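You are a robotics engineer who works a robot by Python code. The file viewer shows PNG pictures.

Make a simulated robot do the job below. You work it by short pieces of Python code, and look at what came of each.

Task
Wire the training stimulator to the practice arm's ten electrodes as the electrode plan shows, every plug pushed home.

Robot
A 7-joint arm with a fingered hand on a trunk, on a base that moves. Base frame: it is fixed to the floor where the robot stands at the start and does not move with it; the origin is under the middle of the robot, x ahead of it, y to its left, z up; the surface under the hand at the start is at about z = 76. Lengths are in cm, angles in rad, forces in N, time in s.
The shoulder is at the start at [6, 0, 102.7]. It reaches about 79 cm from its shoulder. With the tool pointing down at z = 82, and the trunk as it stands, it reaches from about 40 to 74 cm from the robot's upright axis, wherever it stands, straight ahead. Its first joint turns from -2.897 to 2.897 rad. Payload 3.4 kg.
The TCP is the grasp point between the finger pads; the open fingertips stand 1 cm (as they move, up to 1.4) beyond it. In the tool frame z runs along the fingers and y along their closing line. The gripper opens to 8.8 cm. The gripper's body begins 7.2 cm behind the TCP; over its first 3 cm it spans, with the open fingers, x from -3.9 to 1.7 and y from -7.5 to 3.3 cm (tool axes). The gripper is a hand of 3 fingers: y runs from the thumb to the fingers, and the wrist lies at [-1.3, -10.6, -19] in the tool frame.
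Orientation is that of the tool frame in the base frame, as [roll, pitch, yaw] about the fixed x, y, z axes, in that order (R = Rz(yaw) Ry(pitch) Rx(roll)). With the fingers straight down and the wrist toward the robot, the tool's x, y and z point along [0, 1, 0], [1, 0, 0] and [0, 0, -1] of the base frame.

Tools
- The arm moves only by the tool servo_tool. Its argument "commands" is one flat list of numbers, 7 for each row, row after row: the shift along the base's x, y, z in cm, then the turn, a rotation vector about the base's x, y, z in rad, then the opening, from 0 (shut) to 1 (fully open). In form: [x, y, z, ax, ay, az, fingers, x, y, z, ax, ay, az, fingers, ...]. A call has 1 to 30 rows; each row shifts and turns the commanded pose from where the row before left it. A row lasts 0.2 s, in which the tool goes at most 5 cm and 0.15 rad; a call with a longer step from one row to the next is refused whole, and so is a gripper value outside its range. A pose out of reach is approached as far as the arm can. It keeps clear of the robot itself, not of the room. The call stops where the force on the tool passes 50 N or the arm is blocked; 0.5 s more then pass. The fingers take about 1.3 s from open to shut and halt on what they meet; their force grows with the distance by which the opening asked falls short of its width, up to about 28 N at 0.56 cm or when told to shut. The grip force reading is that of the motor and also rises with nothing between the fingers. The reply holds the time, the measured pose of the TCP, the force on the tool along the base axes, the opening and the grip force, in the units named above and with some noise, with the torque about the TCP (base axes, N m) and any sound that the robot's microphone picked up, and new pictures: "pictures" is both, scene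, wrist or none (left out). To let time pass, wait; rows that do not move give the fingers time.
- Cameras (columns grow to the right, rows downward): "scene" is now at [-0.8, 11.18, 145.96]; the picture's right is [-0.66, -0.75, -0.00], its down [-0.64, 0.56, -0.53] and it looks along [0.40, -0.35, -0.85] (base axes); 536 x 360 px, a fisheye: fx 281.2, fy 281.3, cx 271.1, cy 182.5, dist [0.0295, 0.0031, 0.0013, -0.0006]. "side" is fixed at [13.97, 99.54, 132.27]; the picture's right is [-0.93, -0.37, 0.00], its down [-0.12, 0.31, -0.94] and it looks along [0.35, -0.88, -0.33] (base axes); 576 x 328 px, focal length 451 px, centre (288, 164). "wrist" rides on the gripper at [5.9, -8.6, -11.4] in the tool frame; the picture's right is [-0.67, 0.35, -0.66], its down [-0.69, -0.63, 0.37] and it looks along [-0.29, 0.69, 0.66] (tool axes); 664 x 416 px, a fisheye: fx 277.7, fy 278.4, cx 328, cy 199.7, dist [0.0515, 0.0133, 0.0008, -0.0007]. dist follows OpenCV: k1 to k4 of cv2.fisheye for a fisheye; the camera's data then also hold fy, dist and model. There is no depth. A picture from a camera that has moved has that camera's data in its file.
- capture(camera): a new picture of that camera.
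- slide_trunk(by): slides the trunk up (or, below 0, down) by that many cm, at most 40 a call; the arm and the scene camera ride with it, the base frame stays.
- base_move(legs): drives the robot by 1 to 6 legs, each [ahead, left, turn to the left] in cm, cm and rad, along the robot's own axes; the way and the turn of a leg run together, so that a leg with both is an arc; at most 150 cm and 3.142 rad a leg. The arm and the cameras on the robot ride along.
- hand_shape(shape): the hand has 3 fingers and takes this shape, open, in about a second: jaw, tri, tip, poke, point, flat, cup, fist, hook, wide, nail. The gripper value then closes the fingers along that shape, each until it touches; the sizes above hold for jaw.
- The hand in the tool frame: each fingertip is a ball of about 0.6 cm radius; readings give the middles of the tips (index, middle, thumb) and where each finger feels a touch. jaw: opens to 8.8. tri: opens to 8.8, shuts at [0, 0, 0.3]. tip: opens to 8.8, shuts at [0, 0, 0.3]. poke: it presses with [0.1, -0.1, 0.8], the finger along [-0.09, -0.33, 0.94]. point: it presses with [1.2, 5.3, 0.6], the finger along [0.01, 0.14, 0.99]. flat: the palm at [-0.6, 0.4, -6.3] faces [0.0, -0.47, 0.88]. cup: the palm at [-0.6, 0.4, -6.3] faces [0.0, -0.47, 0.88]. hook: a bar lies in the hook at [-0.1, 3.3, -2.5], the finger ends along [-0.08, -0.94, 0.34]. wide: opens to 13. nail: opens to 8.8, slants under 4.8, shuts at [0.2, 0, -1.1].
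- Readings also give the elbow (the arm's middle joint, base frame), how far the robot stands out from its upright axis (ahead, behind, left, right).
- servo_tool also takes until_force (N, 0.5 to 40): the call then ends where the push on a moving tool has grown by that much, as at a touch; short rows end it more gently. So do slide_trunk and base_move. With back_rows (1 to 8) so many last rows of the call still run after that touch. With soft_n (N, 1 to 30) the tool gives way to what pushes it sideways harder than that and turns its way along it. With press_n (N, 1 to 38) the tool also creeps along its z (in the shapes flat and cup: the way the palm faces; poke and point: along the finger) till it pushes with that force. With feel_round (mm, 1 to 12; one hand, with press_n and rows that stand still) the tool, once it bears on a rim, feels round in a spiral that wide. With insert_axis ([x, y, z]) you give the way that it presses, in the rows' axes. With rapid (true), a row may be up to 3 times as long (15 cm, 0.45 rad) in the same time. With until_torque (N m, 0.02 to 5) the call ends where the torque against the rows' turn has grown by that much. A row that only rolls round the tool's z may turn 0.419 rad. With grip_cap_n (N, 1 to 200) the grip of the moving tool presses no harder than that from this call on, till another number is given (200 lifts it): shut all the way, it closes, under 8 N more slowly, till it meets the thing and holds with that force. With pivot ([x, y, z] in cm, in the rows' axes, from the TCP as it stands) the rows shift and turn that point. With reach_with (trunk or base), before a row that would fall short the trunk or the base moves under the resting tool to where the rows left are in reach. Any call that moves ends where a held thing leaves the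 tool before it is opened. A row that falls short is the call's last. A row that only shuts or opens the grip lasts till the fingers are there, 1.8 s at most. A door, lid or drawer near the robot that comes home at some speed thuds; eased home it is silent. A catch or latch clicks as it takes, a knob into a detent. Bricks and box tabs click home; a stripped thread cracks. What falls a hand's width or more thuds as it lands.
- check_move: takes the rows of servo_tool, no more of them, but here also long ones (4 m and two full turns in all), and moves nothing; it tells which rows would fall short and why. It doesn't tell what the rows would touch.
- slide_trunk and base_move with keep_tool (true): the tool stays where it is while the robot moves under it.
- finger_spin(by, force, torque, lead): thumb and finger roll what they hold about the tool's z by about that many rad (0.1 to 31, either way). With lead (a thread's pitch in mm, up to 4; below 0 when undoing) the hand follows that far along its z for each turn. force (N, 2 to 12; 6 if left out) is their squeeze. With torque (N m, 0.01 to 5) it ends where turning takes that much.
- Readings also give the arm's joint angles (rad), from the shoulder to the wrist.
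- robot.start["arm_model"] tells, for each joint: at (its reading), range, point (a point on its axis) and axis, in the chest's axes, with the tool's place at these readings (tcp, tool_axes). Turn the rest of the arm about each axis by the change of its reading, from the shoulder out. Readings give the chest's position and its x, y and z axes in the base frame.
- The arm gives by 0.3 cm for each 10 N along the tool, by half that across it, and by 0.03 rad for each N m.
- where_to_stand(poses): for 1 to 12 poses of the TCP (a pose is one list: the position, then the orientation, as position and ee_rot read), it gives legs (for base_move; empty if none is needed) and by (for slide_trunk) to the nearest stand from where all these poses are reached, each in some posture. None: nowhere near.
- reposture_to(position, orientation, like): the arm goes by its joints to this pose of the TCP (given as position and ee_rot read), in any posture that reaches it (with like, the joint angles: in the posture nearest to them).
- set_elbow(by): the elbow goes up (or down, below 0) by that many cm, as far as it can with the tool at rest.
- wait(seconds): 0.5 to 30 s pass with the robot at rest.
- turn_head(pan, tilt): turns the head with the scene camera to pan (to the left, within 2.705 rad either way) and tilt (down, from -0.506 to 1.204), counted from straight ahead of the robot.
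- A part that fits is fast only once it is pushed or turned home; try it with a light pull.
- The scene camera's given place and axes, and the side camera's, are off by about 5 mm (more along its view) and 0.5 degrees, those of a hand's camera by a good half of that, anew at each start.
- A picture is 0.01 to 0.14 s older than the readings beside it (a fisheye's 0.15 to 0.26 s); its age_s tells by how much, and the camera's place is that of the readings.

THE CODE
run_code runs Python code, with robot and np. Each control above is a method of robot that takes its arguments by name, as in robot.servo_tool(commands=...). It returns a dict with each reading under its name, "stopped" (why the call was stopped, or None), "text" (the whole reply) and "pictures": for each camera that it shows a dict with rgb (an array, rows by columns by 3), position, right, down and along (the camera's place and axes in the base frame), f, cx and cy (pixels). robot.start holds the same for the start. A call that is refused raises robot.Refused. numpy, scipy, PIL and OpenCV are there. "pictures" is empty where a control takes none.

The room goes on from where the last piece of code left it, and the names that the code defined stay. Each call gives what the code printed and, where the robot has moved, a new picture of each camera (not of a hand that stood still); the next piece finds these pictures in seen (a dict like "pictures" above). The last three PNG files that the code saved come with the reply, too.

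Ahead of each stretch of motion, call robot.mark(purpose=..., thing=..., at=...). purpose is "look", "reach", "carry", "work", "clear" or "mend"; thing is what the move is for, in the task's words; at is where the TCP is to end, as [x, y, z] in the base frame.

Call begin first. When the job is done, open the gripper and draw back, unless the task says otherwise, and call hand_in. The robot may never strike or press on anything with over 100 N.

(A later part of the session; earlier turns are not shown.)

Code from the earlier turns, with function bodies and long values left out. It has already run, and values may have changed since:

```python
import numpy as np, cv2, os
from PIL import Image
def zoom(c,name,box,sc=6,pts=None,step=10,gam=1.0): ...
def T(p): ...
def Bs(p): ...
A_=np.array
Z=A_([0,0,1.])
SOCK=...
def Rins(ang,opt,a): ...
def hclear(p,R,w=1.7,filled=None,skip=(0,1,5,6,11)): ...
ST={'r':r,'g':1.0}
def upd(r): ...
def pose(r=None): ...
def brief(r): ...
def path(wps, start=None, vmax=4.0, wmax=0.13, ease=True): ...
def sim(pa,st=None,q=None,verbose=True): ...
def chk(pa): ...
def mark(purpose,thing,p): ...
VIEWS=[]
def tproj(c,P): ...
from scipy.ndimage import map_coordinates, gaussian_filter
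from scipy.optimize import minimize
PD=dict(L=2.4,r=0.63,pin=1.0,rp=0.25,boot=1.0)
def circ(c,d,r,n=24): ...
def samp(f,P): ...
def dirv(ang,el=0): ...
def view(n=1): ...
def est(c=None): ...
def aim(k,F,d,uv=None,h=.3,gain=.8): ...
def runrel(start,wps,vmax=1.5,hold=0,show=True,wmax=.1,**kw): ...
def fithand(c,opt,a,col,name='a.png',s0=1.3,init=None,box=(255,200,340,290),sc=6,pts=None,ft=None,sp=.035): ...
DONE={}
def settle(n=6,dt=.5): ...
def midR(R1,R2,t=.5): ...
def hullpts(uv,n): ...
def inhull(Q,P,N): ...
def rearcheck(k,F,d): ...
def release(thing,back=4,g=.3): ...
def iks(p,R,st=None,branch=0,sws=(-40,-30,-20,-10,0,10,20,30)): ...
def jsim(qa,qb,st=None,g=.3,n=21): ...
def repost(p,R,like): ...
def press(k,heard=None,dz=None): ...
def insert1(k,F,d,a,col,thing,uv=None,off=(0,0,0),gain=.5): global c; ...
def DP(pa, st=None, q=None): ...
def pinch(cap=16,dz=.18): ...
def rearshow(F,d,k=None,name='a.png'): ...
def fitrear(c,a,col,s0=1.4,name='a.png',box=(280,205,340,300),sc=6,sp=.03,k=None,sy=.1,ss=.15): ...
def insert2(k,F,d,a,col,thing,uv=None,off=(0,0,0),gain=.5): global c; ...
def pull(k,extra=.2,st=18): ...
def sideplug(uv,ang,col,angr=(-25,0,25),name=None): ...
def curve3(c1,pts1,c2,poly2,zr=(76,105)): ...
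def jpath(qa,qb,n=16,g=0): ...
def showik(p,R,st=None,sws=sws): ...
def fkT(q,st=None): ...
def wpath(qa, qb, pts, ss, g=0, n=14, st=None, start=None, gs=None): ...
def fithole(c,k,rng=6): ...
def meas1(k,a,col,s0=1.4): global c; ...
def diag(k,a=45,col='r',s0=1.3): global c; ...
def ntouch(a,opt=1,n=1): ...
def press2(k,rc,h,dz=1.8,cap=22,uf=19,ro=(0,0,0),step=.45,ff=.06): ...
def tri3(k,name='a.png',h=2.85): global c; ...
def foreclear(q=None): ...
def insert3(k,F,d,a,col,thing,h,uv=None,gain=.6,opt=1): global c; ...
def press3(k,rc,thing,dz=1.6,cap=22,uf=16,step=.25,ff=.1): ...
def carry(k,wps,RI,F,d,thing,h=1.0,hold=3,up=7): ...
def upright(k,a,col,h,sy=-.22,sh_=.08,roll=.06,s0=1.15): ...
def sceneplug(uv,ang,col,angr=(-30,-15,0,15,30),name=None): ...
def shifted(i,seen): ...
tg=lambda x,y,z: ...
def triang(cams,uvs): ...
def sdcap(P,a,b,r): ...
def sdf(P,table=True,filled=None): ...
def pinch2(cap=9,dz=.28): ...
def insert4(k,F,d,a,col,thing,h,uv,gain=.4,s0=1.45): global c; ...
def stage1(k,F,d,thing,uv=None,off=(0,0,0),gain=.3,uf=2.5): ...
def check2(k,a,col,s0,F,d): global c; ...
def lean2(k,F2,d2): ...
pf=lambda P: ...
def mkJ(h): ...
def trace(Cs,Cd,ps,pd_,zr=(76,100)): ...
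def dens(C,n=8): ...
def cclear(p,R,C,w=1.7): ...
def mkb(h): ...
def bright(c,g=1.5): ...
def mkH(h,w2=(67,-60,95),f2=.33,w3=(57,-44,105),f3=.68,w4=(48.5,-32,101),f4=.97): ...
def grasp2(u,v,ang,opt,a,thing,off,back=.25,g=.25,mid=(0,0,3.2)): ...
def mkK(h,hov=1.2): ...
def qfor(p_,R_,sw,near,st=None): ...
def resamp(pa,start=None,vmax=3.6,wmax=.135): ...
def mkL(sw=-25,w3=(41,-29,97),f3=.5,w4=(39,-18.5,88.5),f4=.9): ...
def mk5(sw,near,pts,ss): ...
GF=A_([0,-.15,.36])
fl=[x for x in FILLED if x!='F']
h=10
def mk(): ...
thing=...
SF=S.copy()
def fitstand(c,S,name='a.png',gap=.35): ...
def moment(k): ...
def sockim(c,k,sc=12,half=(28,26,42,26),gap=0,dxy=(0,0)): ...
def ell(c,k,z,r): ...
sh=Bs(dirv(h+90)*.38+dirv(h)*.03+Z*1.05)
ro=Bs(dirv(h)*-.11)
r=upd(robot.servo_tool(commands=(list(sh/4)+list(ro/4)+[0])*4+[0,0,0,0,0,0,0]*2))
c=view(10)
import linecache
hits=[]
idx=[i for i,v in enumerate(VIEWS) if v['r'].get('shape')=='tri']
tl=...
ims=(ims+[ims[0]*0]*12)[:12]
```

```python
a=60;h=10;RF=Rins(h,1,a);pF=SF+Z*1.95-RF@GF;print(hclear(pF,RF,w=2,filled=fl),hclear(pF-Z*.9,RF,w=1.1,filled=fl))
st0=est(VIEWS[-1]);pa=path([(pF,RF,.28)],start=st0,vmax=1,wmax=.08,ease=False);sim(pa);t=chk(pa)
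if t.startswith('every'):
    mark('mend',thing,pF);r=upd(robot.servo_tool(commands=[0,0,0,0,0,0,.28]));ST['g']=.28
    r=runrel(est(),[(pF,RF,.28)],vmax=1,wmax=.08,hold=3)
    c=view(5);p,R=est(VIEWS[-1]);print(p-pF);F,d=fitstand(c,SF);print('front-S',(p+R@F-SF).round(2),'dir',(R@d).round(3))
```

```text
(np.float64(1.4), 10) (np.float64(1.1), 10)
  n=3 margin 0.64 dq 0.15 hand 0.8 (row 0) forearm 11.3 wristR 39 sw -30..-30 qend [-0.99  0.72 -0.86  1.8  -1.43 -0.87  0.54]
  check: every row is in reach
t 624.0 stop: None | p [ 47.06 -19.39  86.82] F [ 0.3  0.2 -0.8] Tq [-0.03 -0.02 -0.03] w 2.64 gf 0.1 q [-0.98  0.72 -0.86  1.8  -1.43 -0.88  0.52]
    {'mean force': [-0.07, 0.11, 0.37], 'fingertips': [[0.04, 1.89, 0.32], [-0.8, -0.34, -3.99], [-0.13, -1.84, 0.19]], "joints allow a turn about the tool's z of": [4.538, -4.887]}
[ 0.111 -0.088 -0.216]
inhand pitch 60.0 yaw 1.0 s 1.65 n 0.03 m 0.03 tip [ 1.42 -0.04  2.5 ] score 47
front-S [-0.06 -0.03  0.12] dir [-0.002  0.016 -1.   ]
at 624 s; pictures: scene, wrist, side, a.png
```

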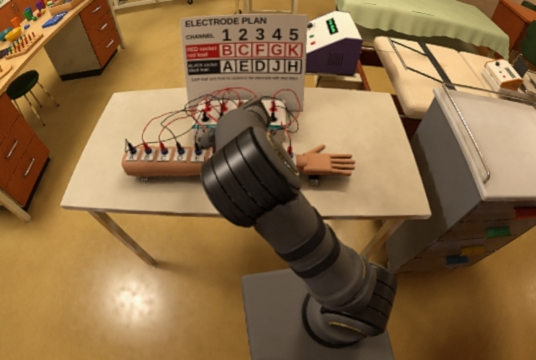

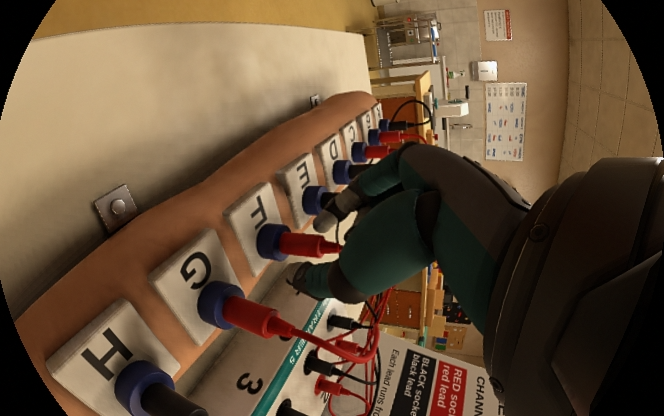

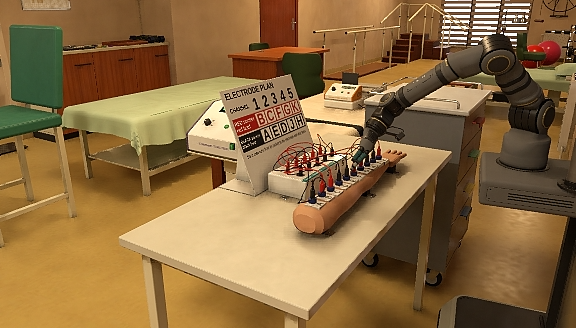

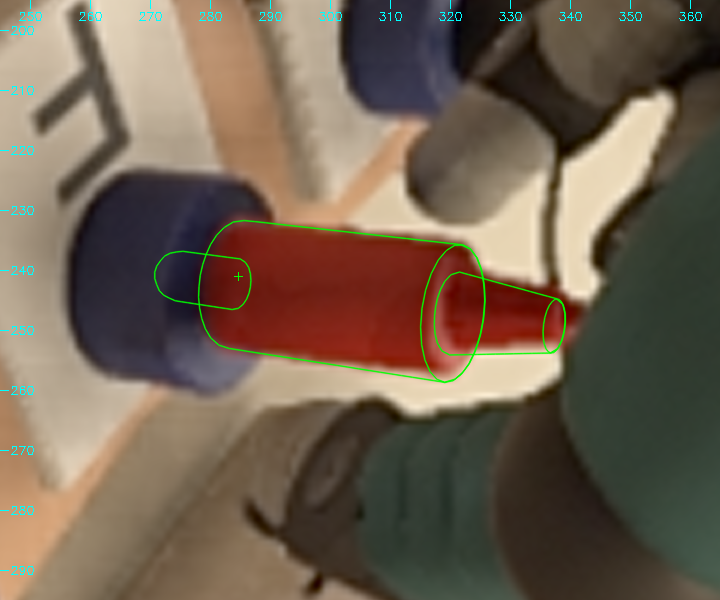

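```python
def seatfit(c,k,show=True,hs=1.15,sc=8):
    im=np.asarray(c['rgb'],float);lab=cv2.cvtColor(((im/255)**.7).astype(np.float32),cv2.COLOR_RGB2LAB);pf=lambda P:tproj(c,P);cam=T(c['position'])
    vd=SOCK[k]-cam;vd/=np.linalg.norm(vd);e1=np.cross(vd,Z);e1/=np.linalg.norm(e1);e2=np.cross(Z,e1);el=k[0] not in 'rb'
    def curves(x):
        S=SOCK[k]+e1*x[0]+Z*x[1];dd=Z+e1*x[3];dd/=np.linalg.norm(dd);Fr=S+dd*x[2];B=Fr+dd*2.4;r=x[4]
        Pp,Np=hullpts(pf(np.vstack([circ(Fr,dd,.63*r),circ(B,dd,.63*r)])),80)
        Ps,Ns=hullpts(pf(np.vstack([circ(S,Z,1.0*r),circ(S-Z*x[5],Z,1.0*r)]) if el else circ(S,Z,1.27*r)),80);Pt,Nt=hullpts(pf(circ(S,Z,.98*r)),50)
        Pr,Nr=hullpts(pf(circ(B,dd,.61*r)),40);Pb,Nb=hullpts(pf(np.vstack([circ(B,dd,PD['b0']*r),circ(B+dd*1.0,dd,PD['b1']*r)])),40)
        return (Pp,Np,1-inhull(Pp,Pb,Nb)),(Ps,Ns,1-inhull(Ps,Pp,Np)),(Pt,Nt,(1-inhull(Pt,Pp,Np))*.5*el),(Pr,Nr,(1-inhull(Pr,Pb,Nb))*.3),(Pb,Nb,(1-inhull(Pb,Pp,Np))*.4)
    def cost(x,L,e):
        s=0
        for P,N,w in curves(x): s+=(w*np.tanh(np.sqrt(sum((samp(L[j],P-e*N)-samp(L[j],P+e*N))**2 for j in range(3)))/25)).sum()
        return -s+((x[4]-1)/.02)**2*.5+((x[5]-hs)/.1)**2*.5+(x[3]/.05)**2*.5
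    lv=[([gaussian_filter(lab[...,j],sg) for j in range(3)],e) for sg,e in((1.2,1.6),(.5,.8))];outs=[]
    for x in [A_([a_,b_,g_,0,1,hs]) for a_,b_ in((0,0),(.12,0),(-.12,0),(0,-.15),(0,.15)) for g_ in(.05,.3)]:
        for L,e in lv:
            o=minimize(cost,x,args=(L,e),method='Nelder-Mead',options=dict(initial_simplex=np.vstack([x,x+np.diag([.08,.08,.08,.03,.01,.05])*e/1.6]),xatol=3e-3,fatol=2e-2));x=o.x
        outs.append((o.fun,x))
    outs.sort(key=lambda t:t[0]);x=outs[0][1];print(k,'gap %.2f'%x[2],x.round(2),'score %.0f'%-outs[0][0])
    u_=pf(SOCK[k]+Z*1.0)[0];hf=int(2.7*278/np.linalg.norm(SOCK[k]-cam));bx=(int(u_[0]-hf),int(u_[1]-hf),int(u_[0]+hf),int(u_[1]+hf));o=zoom(c,None,bx,sc,step=1000,gam=.6)
    for P,N,w in curves(x):
        for q_,w_ in zip(P,w*np.ones(len(P))):
            if w_>.15: cv2.circle(o,tuple(np.round((q_-A_(bx[:2]))*sc).astype(int).tolist()),1,(0,255,0),-1)
    return x[2],cv2.resize(o,(500,500))
c=view(10);Image.fromarray(np.hstack([seatfit(c,k_)[1] for k_ in 'FG'])).save('a.png')
iv=[i for i,v in enumerate(VIEWS) if abs(v['r']['t']-586.4)<.3][-1];Image.fromarray(np.hstack([seatfit(VIEWS[iv],k_)[1] for k_ in 'EFG'])).save('b.png')
for k_ in 'ABCDHJ':seatfit(VIEWS[iv],k_)
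```

```text
F gap 0.13 [ 0.18 -0.04  0.13 -0.02  1.03  1.24] score 124
G gap 0.08 [ 0.23 -0.05  0.08  0.05  1.05  1.21] score 101
E gap 0.04 [-0.13  0.14  0.04 -0.    1.01  1.14] score 128
F gap 0.42 [-0.17  0.13  0.42 -0.03  1.02  1.11] score 119
G gap 0.04 [-0.21  0.12  0.04  0.05  1.02  1.16] score 107
A gap 0.42 [-0.04 -0.26  0.42 -0.02  1.01  0.9 ] score 110
B gap 0.49 [-0.04 -0.24  0.49 -0.02  1.01  0.84] score 138
C gap 0.09 [-0.07  0.09  0.09 -0.01  1.01  1.15] score 143
D gap 0.07 [-0.11  0.14  0.07 -0.05  1.01  1.15] score 139
H gap 0.07 [-0.26  0.07  0.07 -0.05  1.02  1.17] score 104
J gap 0.03 [-0.29  0.07  0.03 -0.03  1.02  1.18] score 133
at 624 s; pictures: a.png, b.png
```

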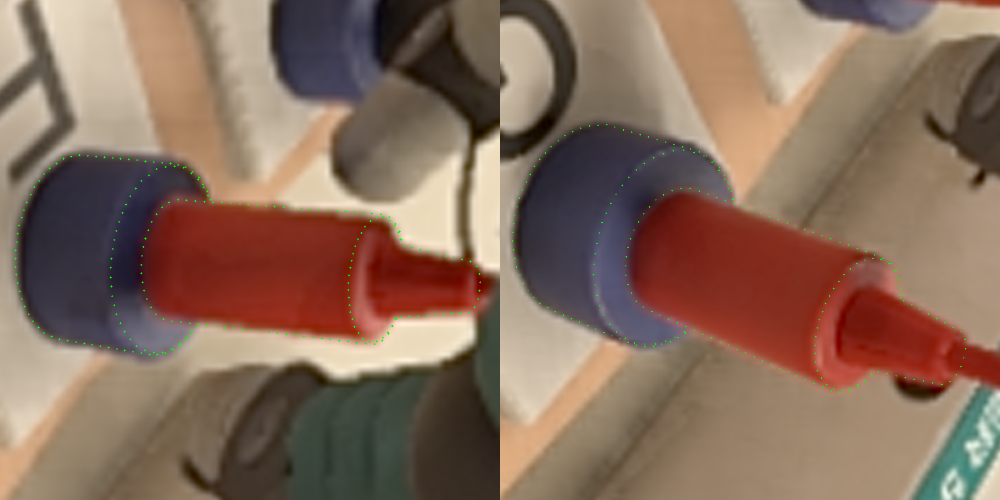

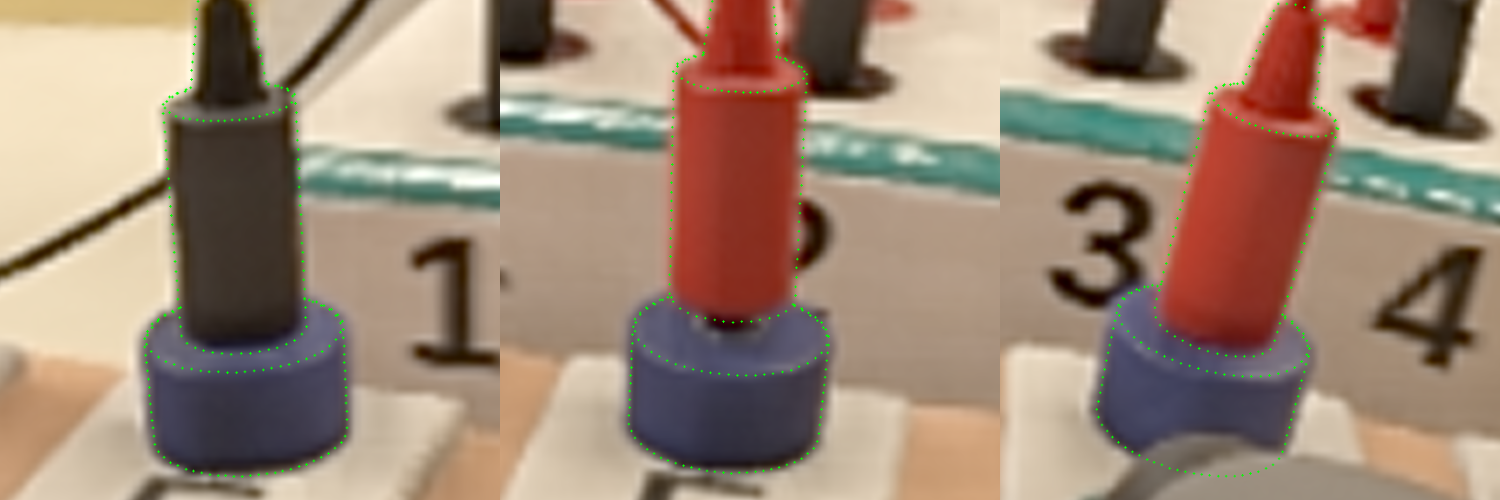

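```python
sh=Bs(-dirv(h)*.15)
r=upd(robot.servo_tool(commands=list(sh)+[0,0,0,.28]+[0,0,0,0,0,0,0.]*3,grip_cap_n=18));ST['g']=0;brief(r);ntouch(a,1)
z1=est()[0][2];mark('mend',thing,est()[0]+Z*.3)
r=upd(robot.servo_tool(commands=[0,0,.12,0,0,0,0]*2+[0,0,0,0,0,0,0]*3));print('rose %.2f'%(est()[0][2]-z1),T(r['mean force']).round(1),r.get('heard'))
F2,d2,S=diag('F',a,'r',1.65);c=view(6);Image.fromarray(sockim(c,'F',sc=11)).save('a.png')
```

```text
t 625.9 stop: None | p [ 46.9  -19.48  86.84] F [0.3 0.1 0.3] Tq [0.02 0.01 0.01] w 0.54 gf 18.1 q [-0.98  0.72 -0.86  1.81 -1.43 -0.88  0.52]
    {'mean force': [0.46, 0.93, 0.61], 'fingertips': [[0.09, 0.82, 0.39], [-0.88, -0.28, -4.47], [0.01, -1.14, 0.2]], 'touch': [[0.13, 0.55, 0.38], None, [0.03, -0.7, 0.23]], "joints allow a turn about the tool's z of": [4.538, -4.887]}
touch offsets [0.04, 0.0] tip distance 1.97
rose 0.01 [-0.   0.8 -4.8] None
inhand pitch 61.1 yaw -1.4 s 1.70 n -0.07 m 0.02 tip [ 1.27 -0.18  2.65] score 45
dir world [ 0.023 -0.02  -1.   ] front [ 0.11 -0.04  0.11] tip [ 0.13 -0.06 -0.84]
pinch mid - S [ 0.01 -0.06  1.8 ] index [-0.16  0.9   1.7 ] thumb [ 0.18 -1.03  1.91]
at 627 s; pictures: scene, wrist, side, b.png, a.png
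```

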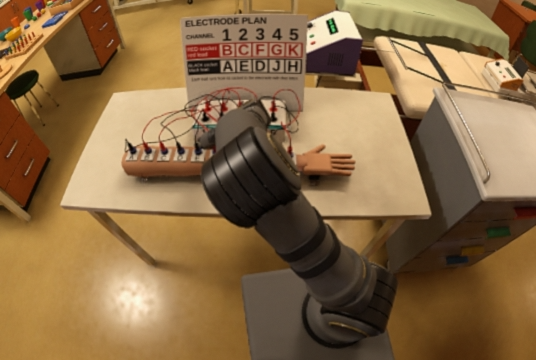

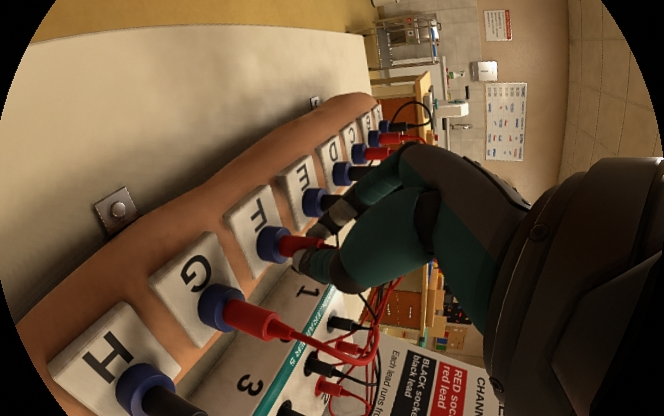

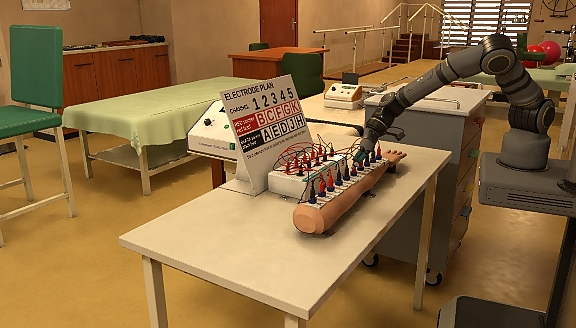

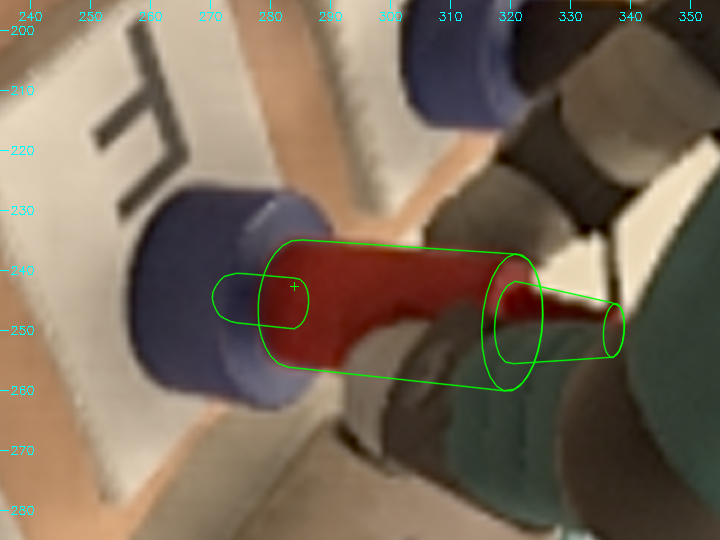

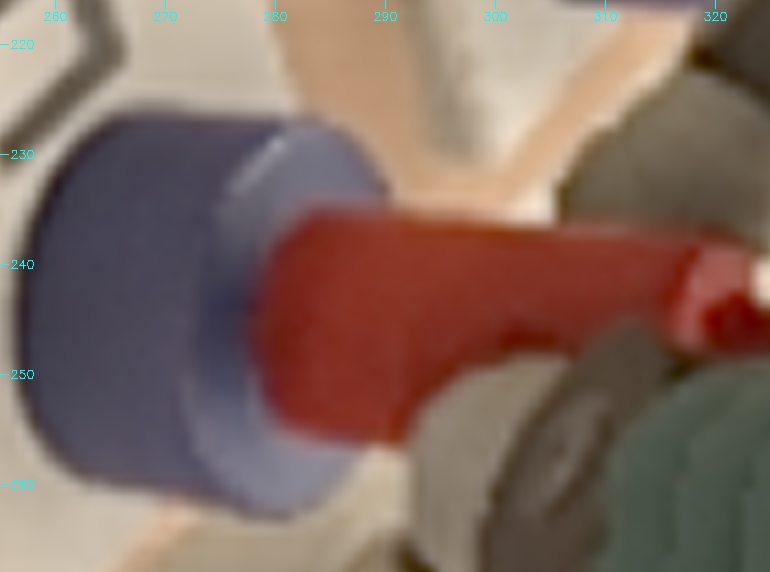

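```python
z2=est(VIEWS[-1])[0][2]
r=upd(robot.servo_tool(commands=[0,0,.08,0,0,0,0]*2+[0,0,0,0,0,0,0]*3));print('rose %.2f'%(est()[0][2]-z2),T(r['mean force']).round(1),r.get('heard'),r['fingertips'])
F2,d2,S=diag('F',a,'r',1.7);c=view(6);Image.fromarray(sockim(c,'F',sc=11)).save('a.png')
```

```text
rose 0.09 [ 0.2 -0.1 -7.5] None [[0.09, 0.82, 0.39], [-0.76, -0.24, -4.9], [0.11, -1.12, 0.24]]
inhand pitch 61.2 yaw 0.8 s 1.76 n -0.09 m 0.01 tip [ 1.33 -0.07  2.73] score 46
dir world [ 0.018  0.017 -1.   ] front [ 0.18 -0.    0.11] tip [ 0.2   0.01 -0.84]
pinch mid - S [ 0.06 -0.09  1.87] index [-0.07  0.87  1.81] thumb [ 0.19 -1.06  1.93]
at 628 s; pictures: scene, wrist, side, b.png, a.png
```

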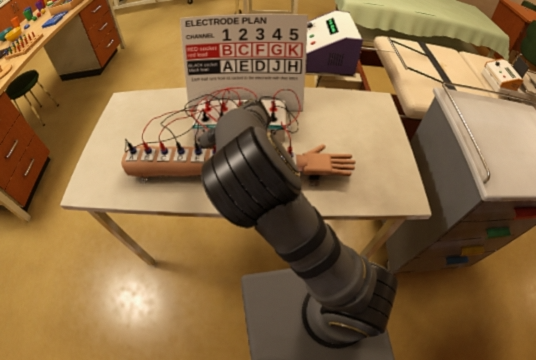

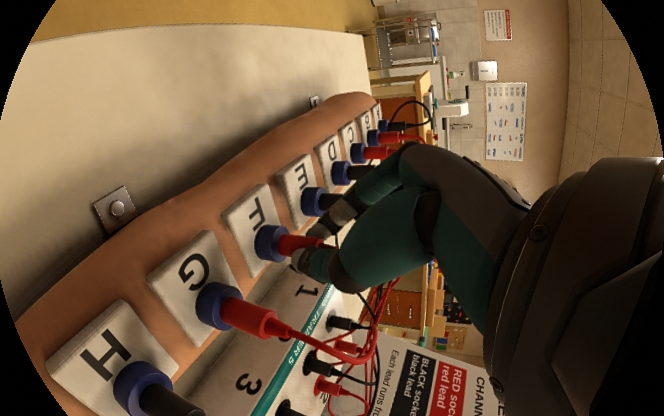

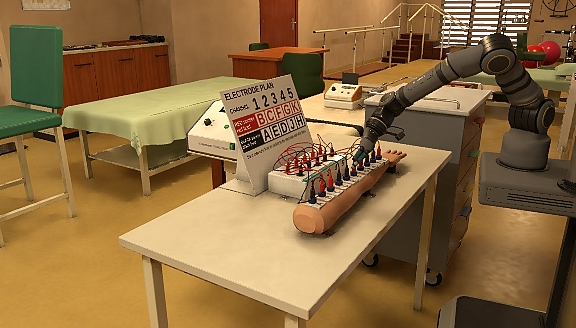

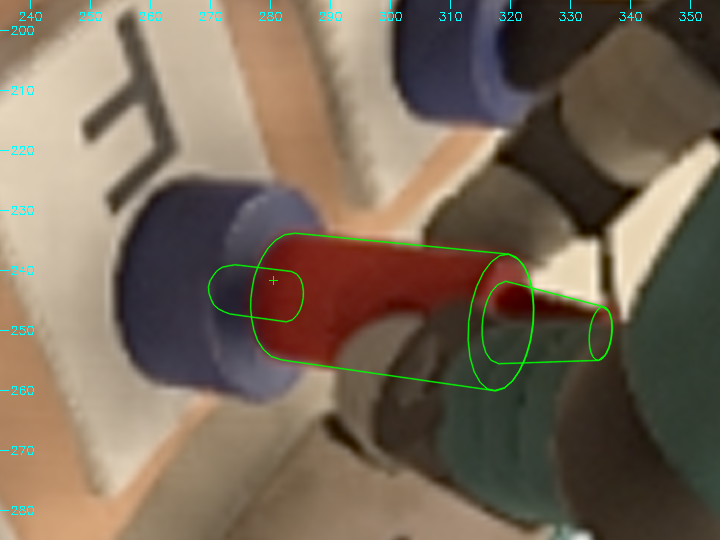

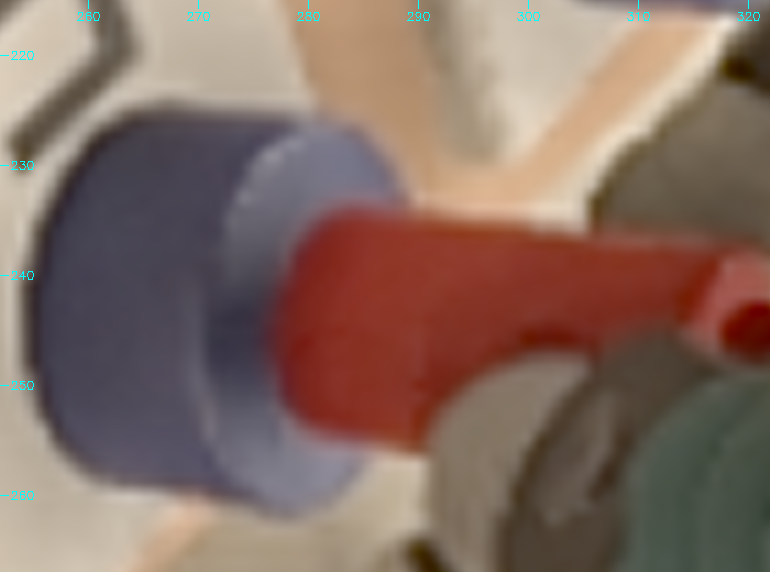

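```python
mark('mend',thing,est()[0]+Z*2.8)
r=upd(robot.servo_tool(commands=[0,0,.25,0,0,0,0]*2+[0,0,.45,0,0,0,0]*2+[0,0,.7,0,0,0,0]*2+[0,0,0,0,0,0,0]*3,until_force=14));brief(r);print('heard',r.get('heard'))
settle();ntouch(a,1);c=view(5);F,d=fithand(c,1,a,'r',s0=1.75,name='b.png',box=(215,195,355,295),pts=tproj(c,[SOCK['F']]))
u_=tproj(c,SOCK['F'])[0];Image.fromarray(zoom(c,None,(int(u_[0]-25),int(u_[1]-25),int(u_[0]+55),int(u_[1]+30)),10,pts=[u_],gam=.7)).save('a.png');_=aim('F',F,d)
```

```text
t 630.2 stop: None | p [ 46.82 -19.31  90.17] F [ 0.1 -0.1  0.2] Tq [0.   0.03 0.03] w 0.39 gf 18.2 q [-1.02  0.65 -0.91  1.79 -1.54 -0.88  0.62]
    {'mean force': [0.07, 0.46, -0.3], 'fingertips': [[0.18, 0.7, 0.45], [-0.76, -0.24, -4.9], [-0.11, -1.21, 0.19]], 'touch': [[0.02, 0.48, 0.34], None, [-0.13, -0.77, 0.34]], "joints allow a turn about the tool's z of": [4.363, -4.887], 'heard': 'pop'}
heard pop
settled after 3 [0.18 0.7  0.45] [ 0.   -1.14  0.3 ]
touch offsets [-0.14, -0.02] tip distance 1.85
inhand pitch 59.5 yaw -2.8 s 1.59 n -0.16 m 0.02 tip [ 1.24 -0.3   2.65] score 57
tip-socket [ 0.17 -0.21  2.55] lean deg 2.9
at 632 s; pictures: scene, wrist, side, b.png, a.png
```

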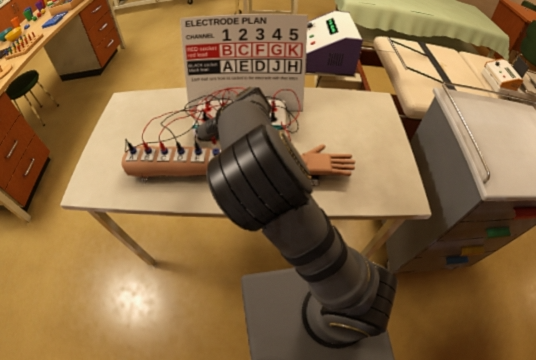

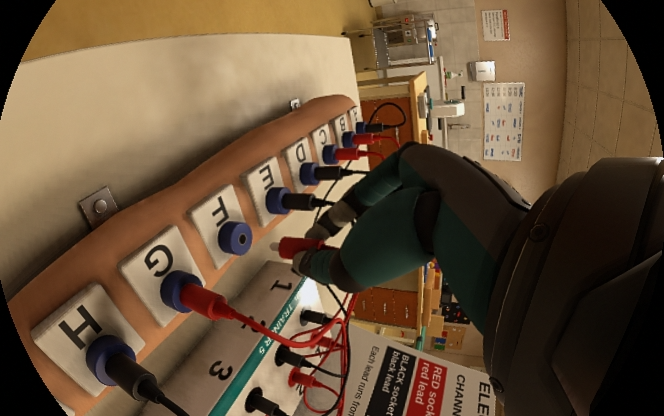

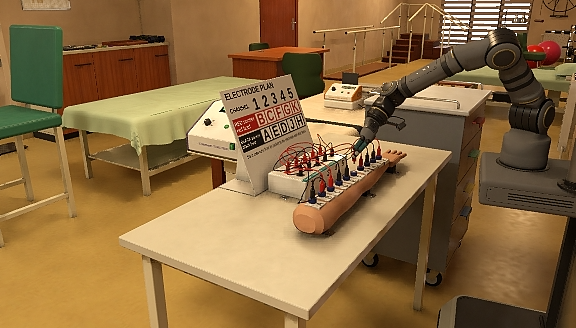

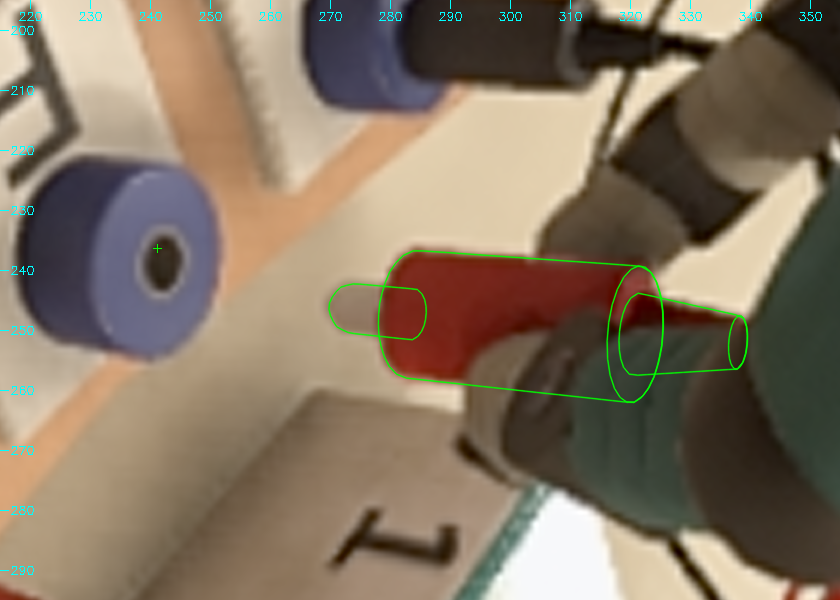

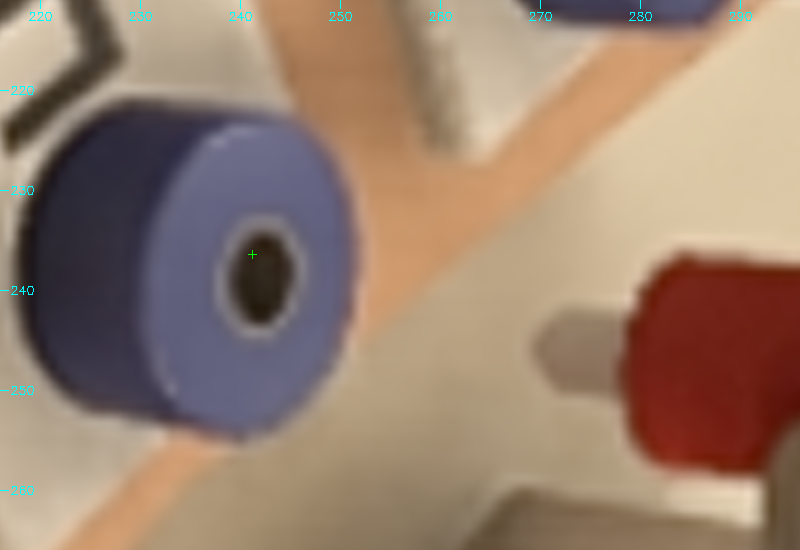

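```python
k='F';uv=A_([242.1,238.6]);thing='red lead for channel 3, plug into electrode F'
_mark=mark
def mark(purpose,thing,p): return _mark('mend' if purpose=='work' else purpose,thing,p)
dep=stage1(k,F,d,thing,uv=uv,gain=.5)
F2,d2,S=diag(k,a,'r',1.55);moment(k);c=view(5);Image.fromarray(sockim(c,'F',sc=11)).save('a.png')
```

```text
sock px pred [240.6 237.4] seen [242.1 238.6] shift [0.1  0.01 0.08]
tip-socket [ 0.08 -0.22  2.46] lean deg 2.9
stage1 depth 0.27 F [ 0.7 -0.7 -0.1] None stopped xy err [-0.04  0.05] tip shift [[0.0, 0.0, 0.0], [0.02, 0.1, -0.07]]
inhand pitch 61.3 yaw -1.9 s 1.64 n -0.16 m -0.00 tip [ 1.2  -0.23  2.69] score 54
dir world [ 0.029 -0.01  -1.   ] front [0.09 0.09 0.8 ] tip [ 0.11  0.08 -0.15]
pinch mid - S [-0.12  0.05  2.43] index [-0.29  0.9   2.31] thumb [ 0.05 -0.81  2.55]
F [ 0.7 -0.7 -0.1] moment at hole N cm [-0.   2.9  2. ]
at 634 s; pictures: scene, wrist, side, b.png, a.png
```

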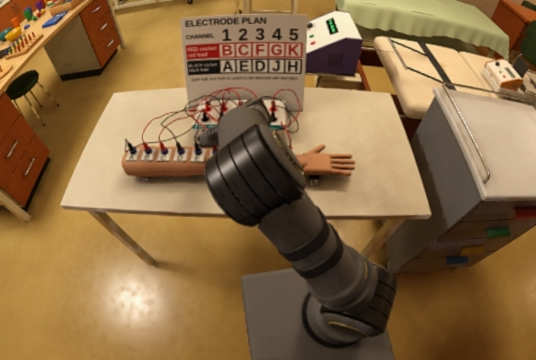

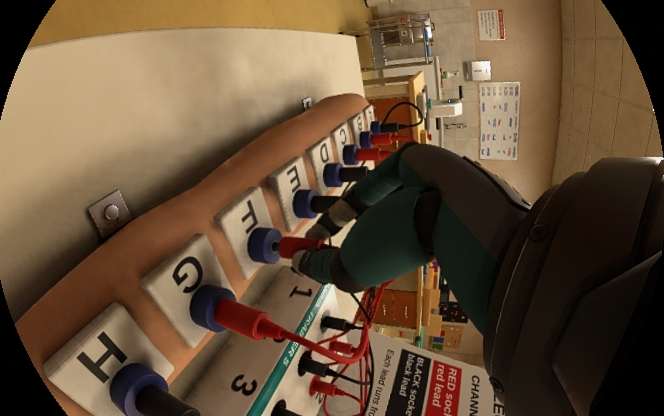

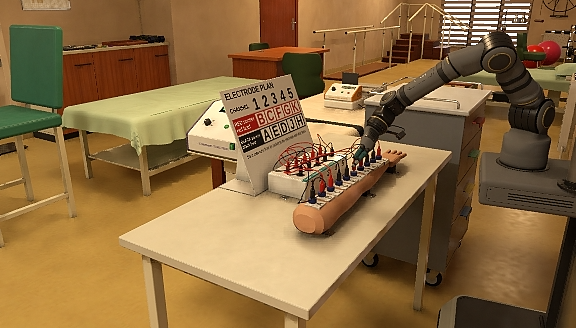

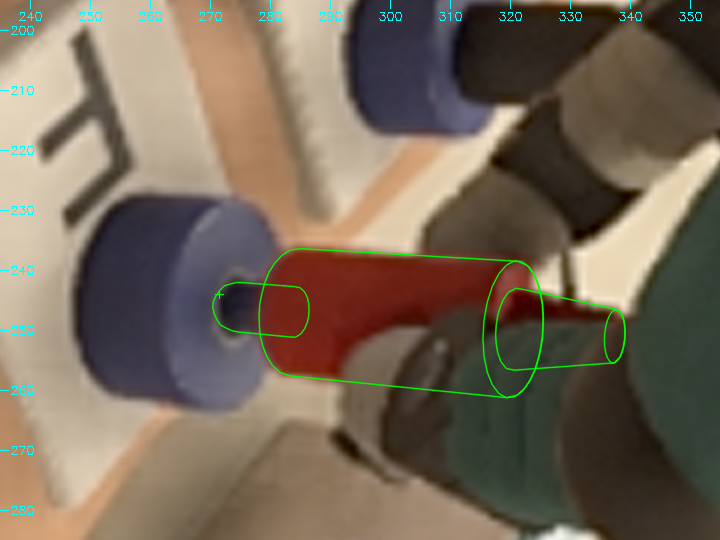

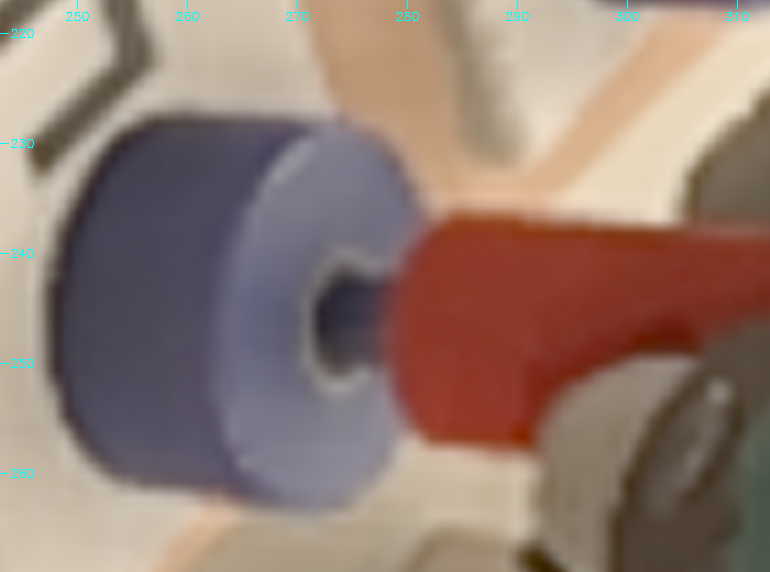

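```python
p,R=pose();y=R[:,1]*A_([1,1,0]);mark('mend',thing,p-Z*.7);n=7;dz=1.75;rc=-y*.11+dirv(h)*.04;cm=[]
for i in range(n): cm+=list(Bs(rc*(.5 if i<2 else 0)+(-Z-y*.09)*dz/n))+list(Bs(dirv(h)*(.01 if i>=2 else 0)))+[0]
r=upd(robot.servo_tool(commands=cm,until_force=20,grip_cap_n=26));brief(r);print('heard',r.get('heard'),'depth',ST['z0']-est()[0][2]);moment('F')
F2,d2,S=diag('F',a,'r',1.5);c=view(8);Image.fromarray(np.hstack([sockim(c,'F',sc=11),sockim(c,'G',sc=11)])).save('a.png')
for k_ in 'FG':print(k_,np.round(ell(c,k_,0,1.0),1),np.round(ell(c,k_,0,.63),1))
```

```text
t 636.2 stop: None | p [ 46.72 -19.33  86.41] F [ 0.  -0.1 14.6] Tq [0.03 0.02 0.01] w 0.38 gf 26.1 q [-0.92  0.71 -0.81  1.83 -1.34 -0.92  0.43]
    {'fingertips': [[0.11, 0.74, 0.35], [-0.76, -0.24, -4.9], [-0.1, -1.06, 0.19]], 'touch': [[-0.03, 0.65, 0.39], None, [-0.03, -0.72, 0.26]], "joints allow a turn about the tool's z of": [1.745, -4.887], 'heard': 'snap'}
heard snap depth 1.1857182735828076
F [ 0.  -0.1 14.6] moment at hole N cm [3.5 7.1 1. ]
inhand pitch 60.9 yaw -6.1 s 1.48 n -0.08 m 0.02 tip [ 1.11 -0.37  2.43] score 41
dir world [ 0.033 -0.023 -0.999] front [ 0.01 -0.15  0.07] tip [ 0.04 -0.17 -0.88]
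pinch mid - S [-0.11 -0.18  1.55] index [-0.32  0.7   1.5 ] thumb [ 0.11 -1.06  1.6 ]
F [-8.9  8.  15.2] [-5.5  5.1 15.2]
G [-13.8  12.2  18.3] [-8.5  7.9 18.3]
at 636 s; pictures: scene, wrist, side, b.png, a.png
```

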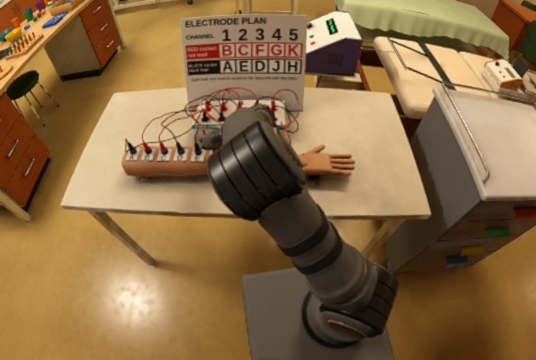

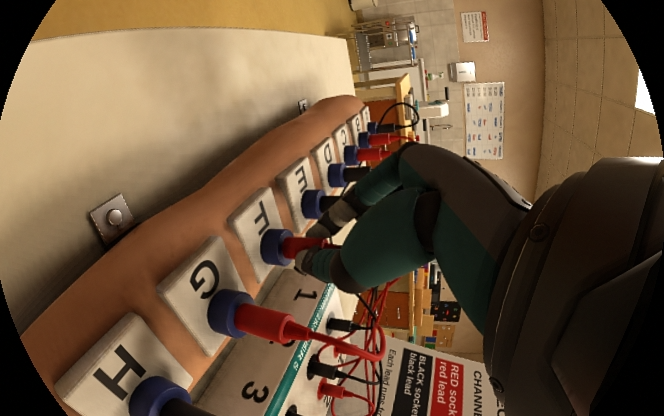

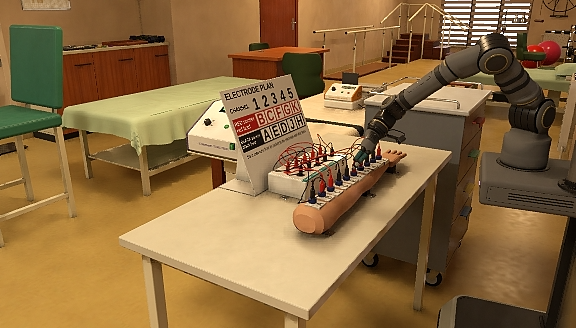

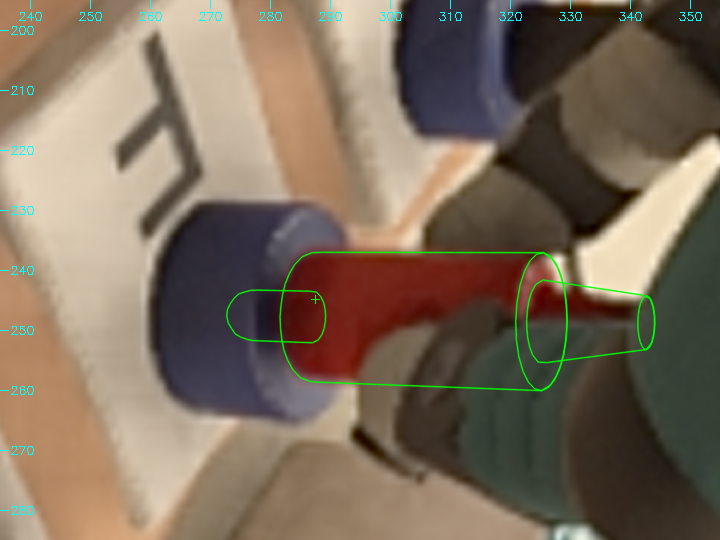

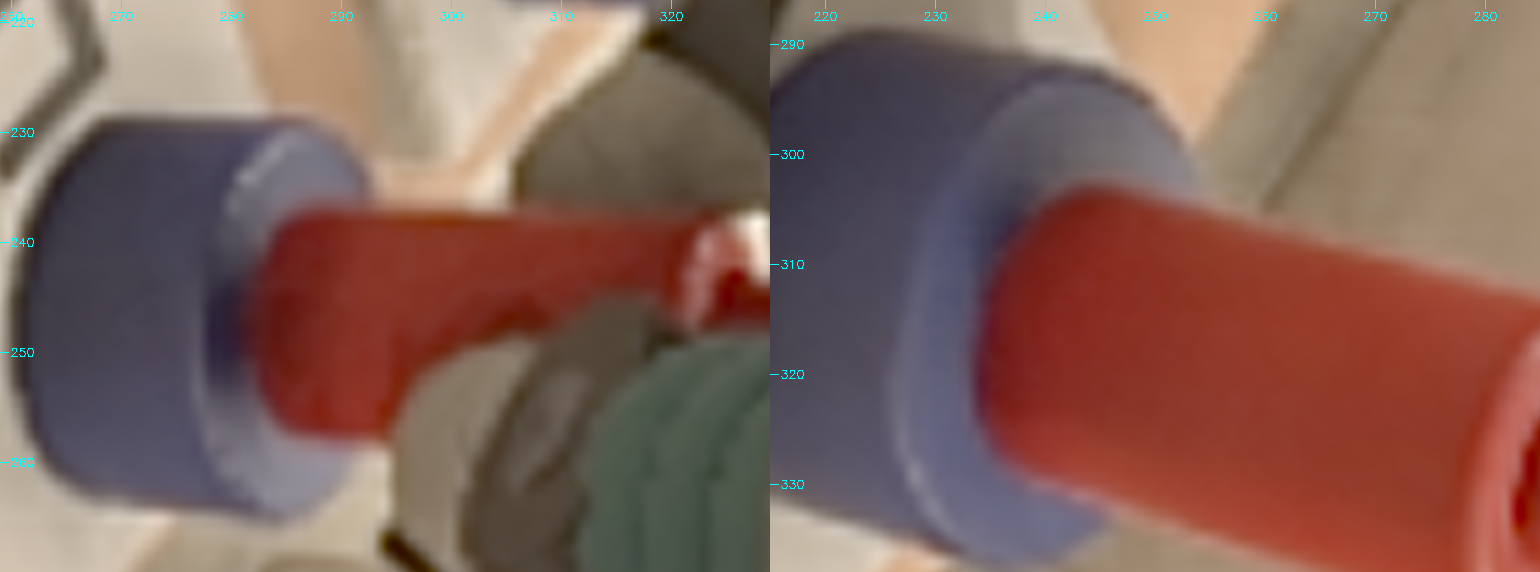

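```python
r=upd(robot.servo_tool(commands=[0,0,.27,0,0,0,0]*2+[0,0,0,0,0,0,0]*2));fz=r['mean force'][2];print(fz,r.get('heard'))
if fz>-2:
    up=min(.35,(fz+3)/24);r=upd(robot.servo_tool(commands=[0,0,up,0,0,0,0]+[0,0,0,0,0,0,0]*2));fz=r['mean force'][2];print(up,fz,r.get('heard'))
brief(r);c=view(8);Image.fromarray(np.hstack([sockim(c,'F',sc=11),sockim(c,'G',sc=11)])).save('a.png')
for k_ in 'FG':print(k_,np.round(ell(c,k_,0,1.0),1),np.round(ell(c,k_,0,.63),1))
```

```text
7.64 None
0.35 0.51 None
t 638.4 stop: None | p [ 46.82 -19.47  86.63] F [-0.9  1.6  1.1] Tq [-0.01 -0.01  0.03] w 0.36 gf 25.8 q [-0.92  0.71 -0.81  1.83 -1.36 -0.92  0.45]
    {'mean force': [-0.1, 0.61, 0.51], 'fingertips': [[0.11, 0.74, 0.35], [-0.76, -0.24, -4.9], [-0.01, -0.92, 0.13]], 'touch': [[0.06, 0.58, 0.45], None, [0.1, -0.67, 0.14]], "joints allow a turn about the tool's z of": [1.745, -4.887]}
F [-9.2  8.3 14.9] [-5.7  5.3 14.9]
G [-14.2  12.6  17.7] [-8.7  8.1 17.7]
at 638 s; pictures: scene, wrist, side, a.png
```

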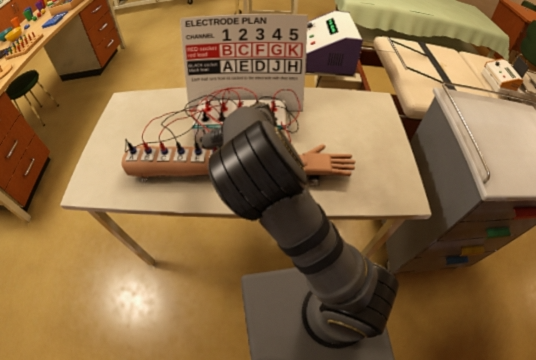

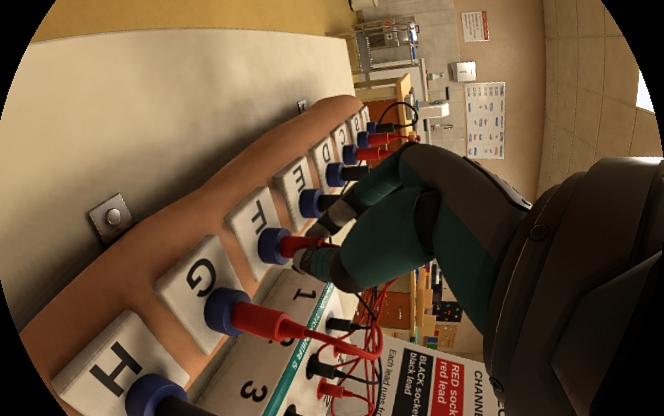

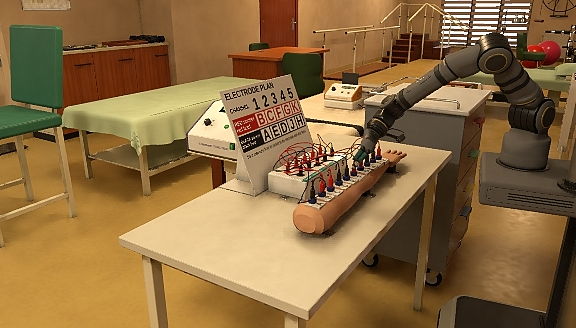

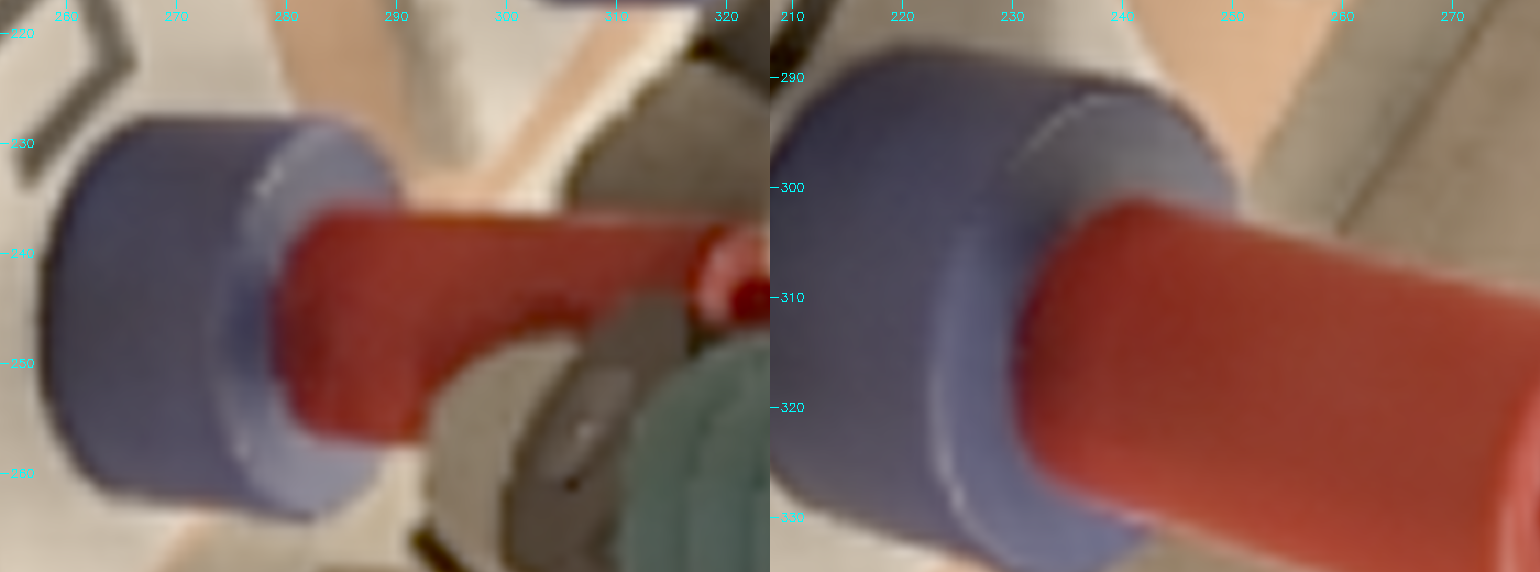

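```python
r=upd(robot.servo_tool(commands=[0,0,.16,0,0,0,0]+[0,0,0,0,0,0,0]*2));fz=r['mean force'][2];print('pull',fz,r.get('heard'))
if fz<-1.5 and not r.get('heard'):
    DONE['F']=True;release(thing);c=view(10);Image.fromarray(np.hstack([seatfit(c,k_)[1] for k_ in 'FG'])).save('a.png')
```

```text
pull -0.66 None
at 639 s; pictures: scene, wrist, side
```

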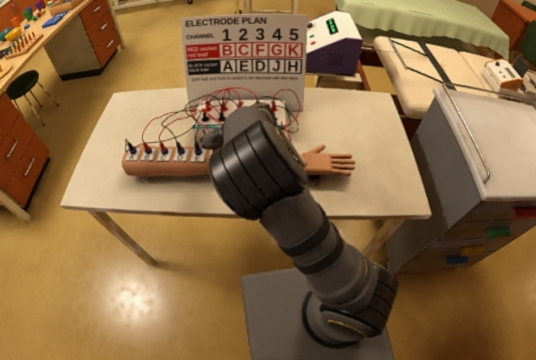

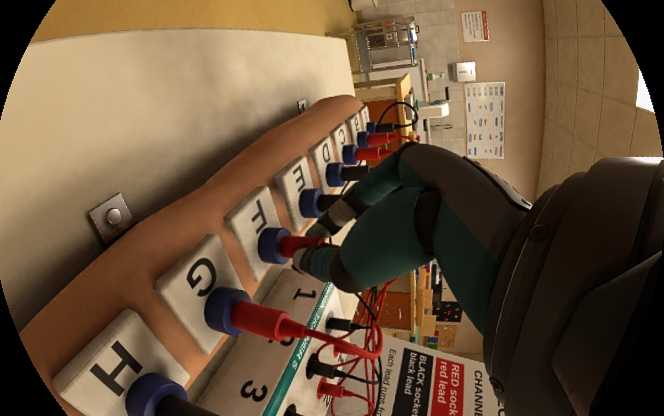

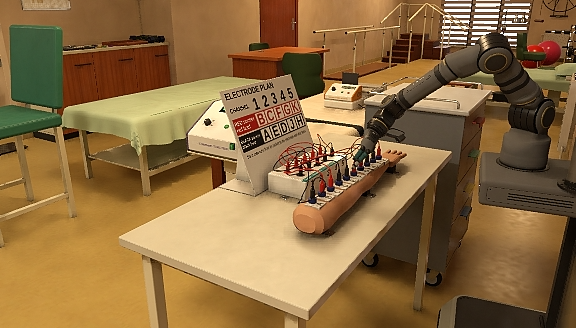

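```python
r=upd(robot.servo_tool(commands=[0,0,.15,0,0,0,0]+[0,0,0,0,0,0,0]*3));fz=r['mean force'][2];print('pull',fz,r.get('heard'))
c=view(8);Image.fromarray(np.hstack([sockim(c,'F',sc=11),sockim(c,'G',sc=11)])).save('b.png')
if fz<-1.5 and not r.get('heard'):
    DONE['F']=True;release(thing);c=view(10);Image.fromarray(np.hstack([seatfit(c,k_)[1] for k_ in 'FG'])).save('a.png')
```

```text
pull -2.26 None
released w 2.91 None None
F gap -0.01 [ 0.13  0.04 -0.01  0.02  1.03  1.21] score 125
G gap 0.08 [0.14 0.02 0.08 0.06 1.04 1.19] score 99
at 642 s; pictures: scene, wrist, side, b.png, a.png
```

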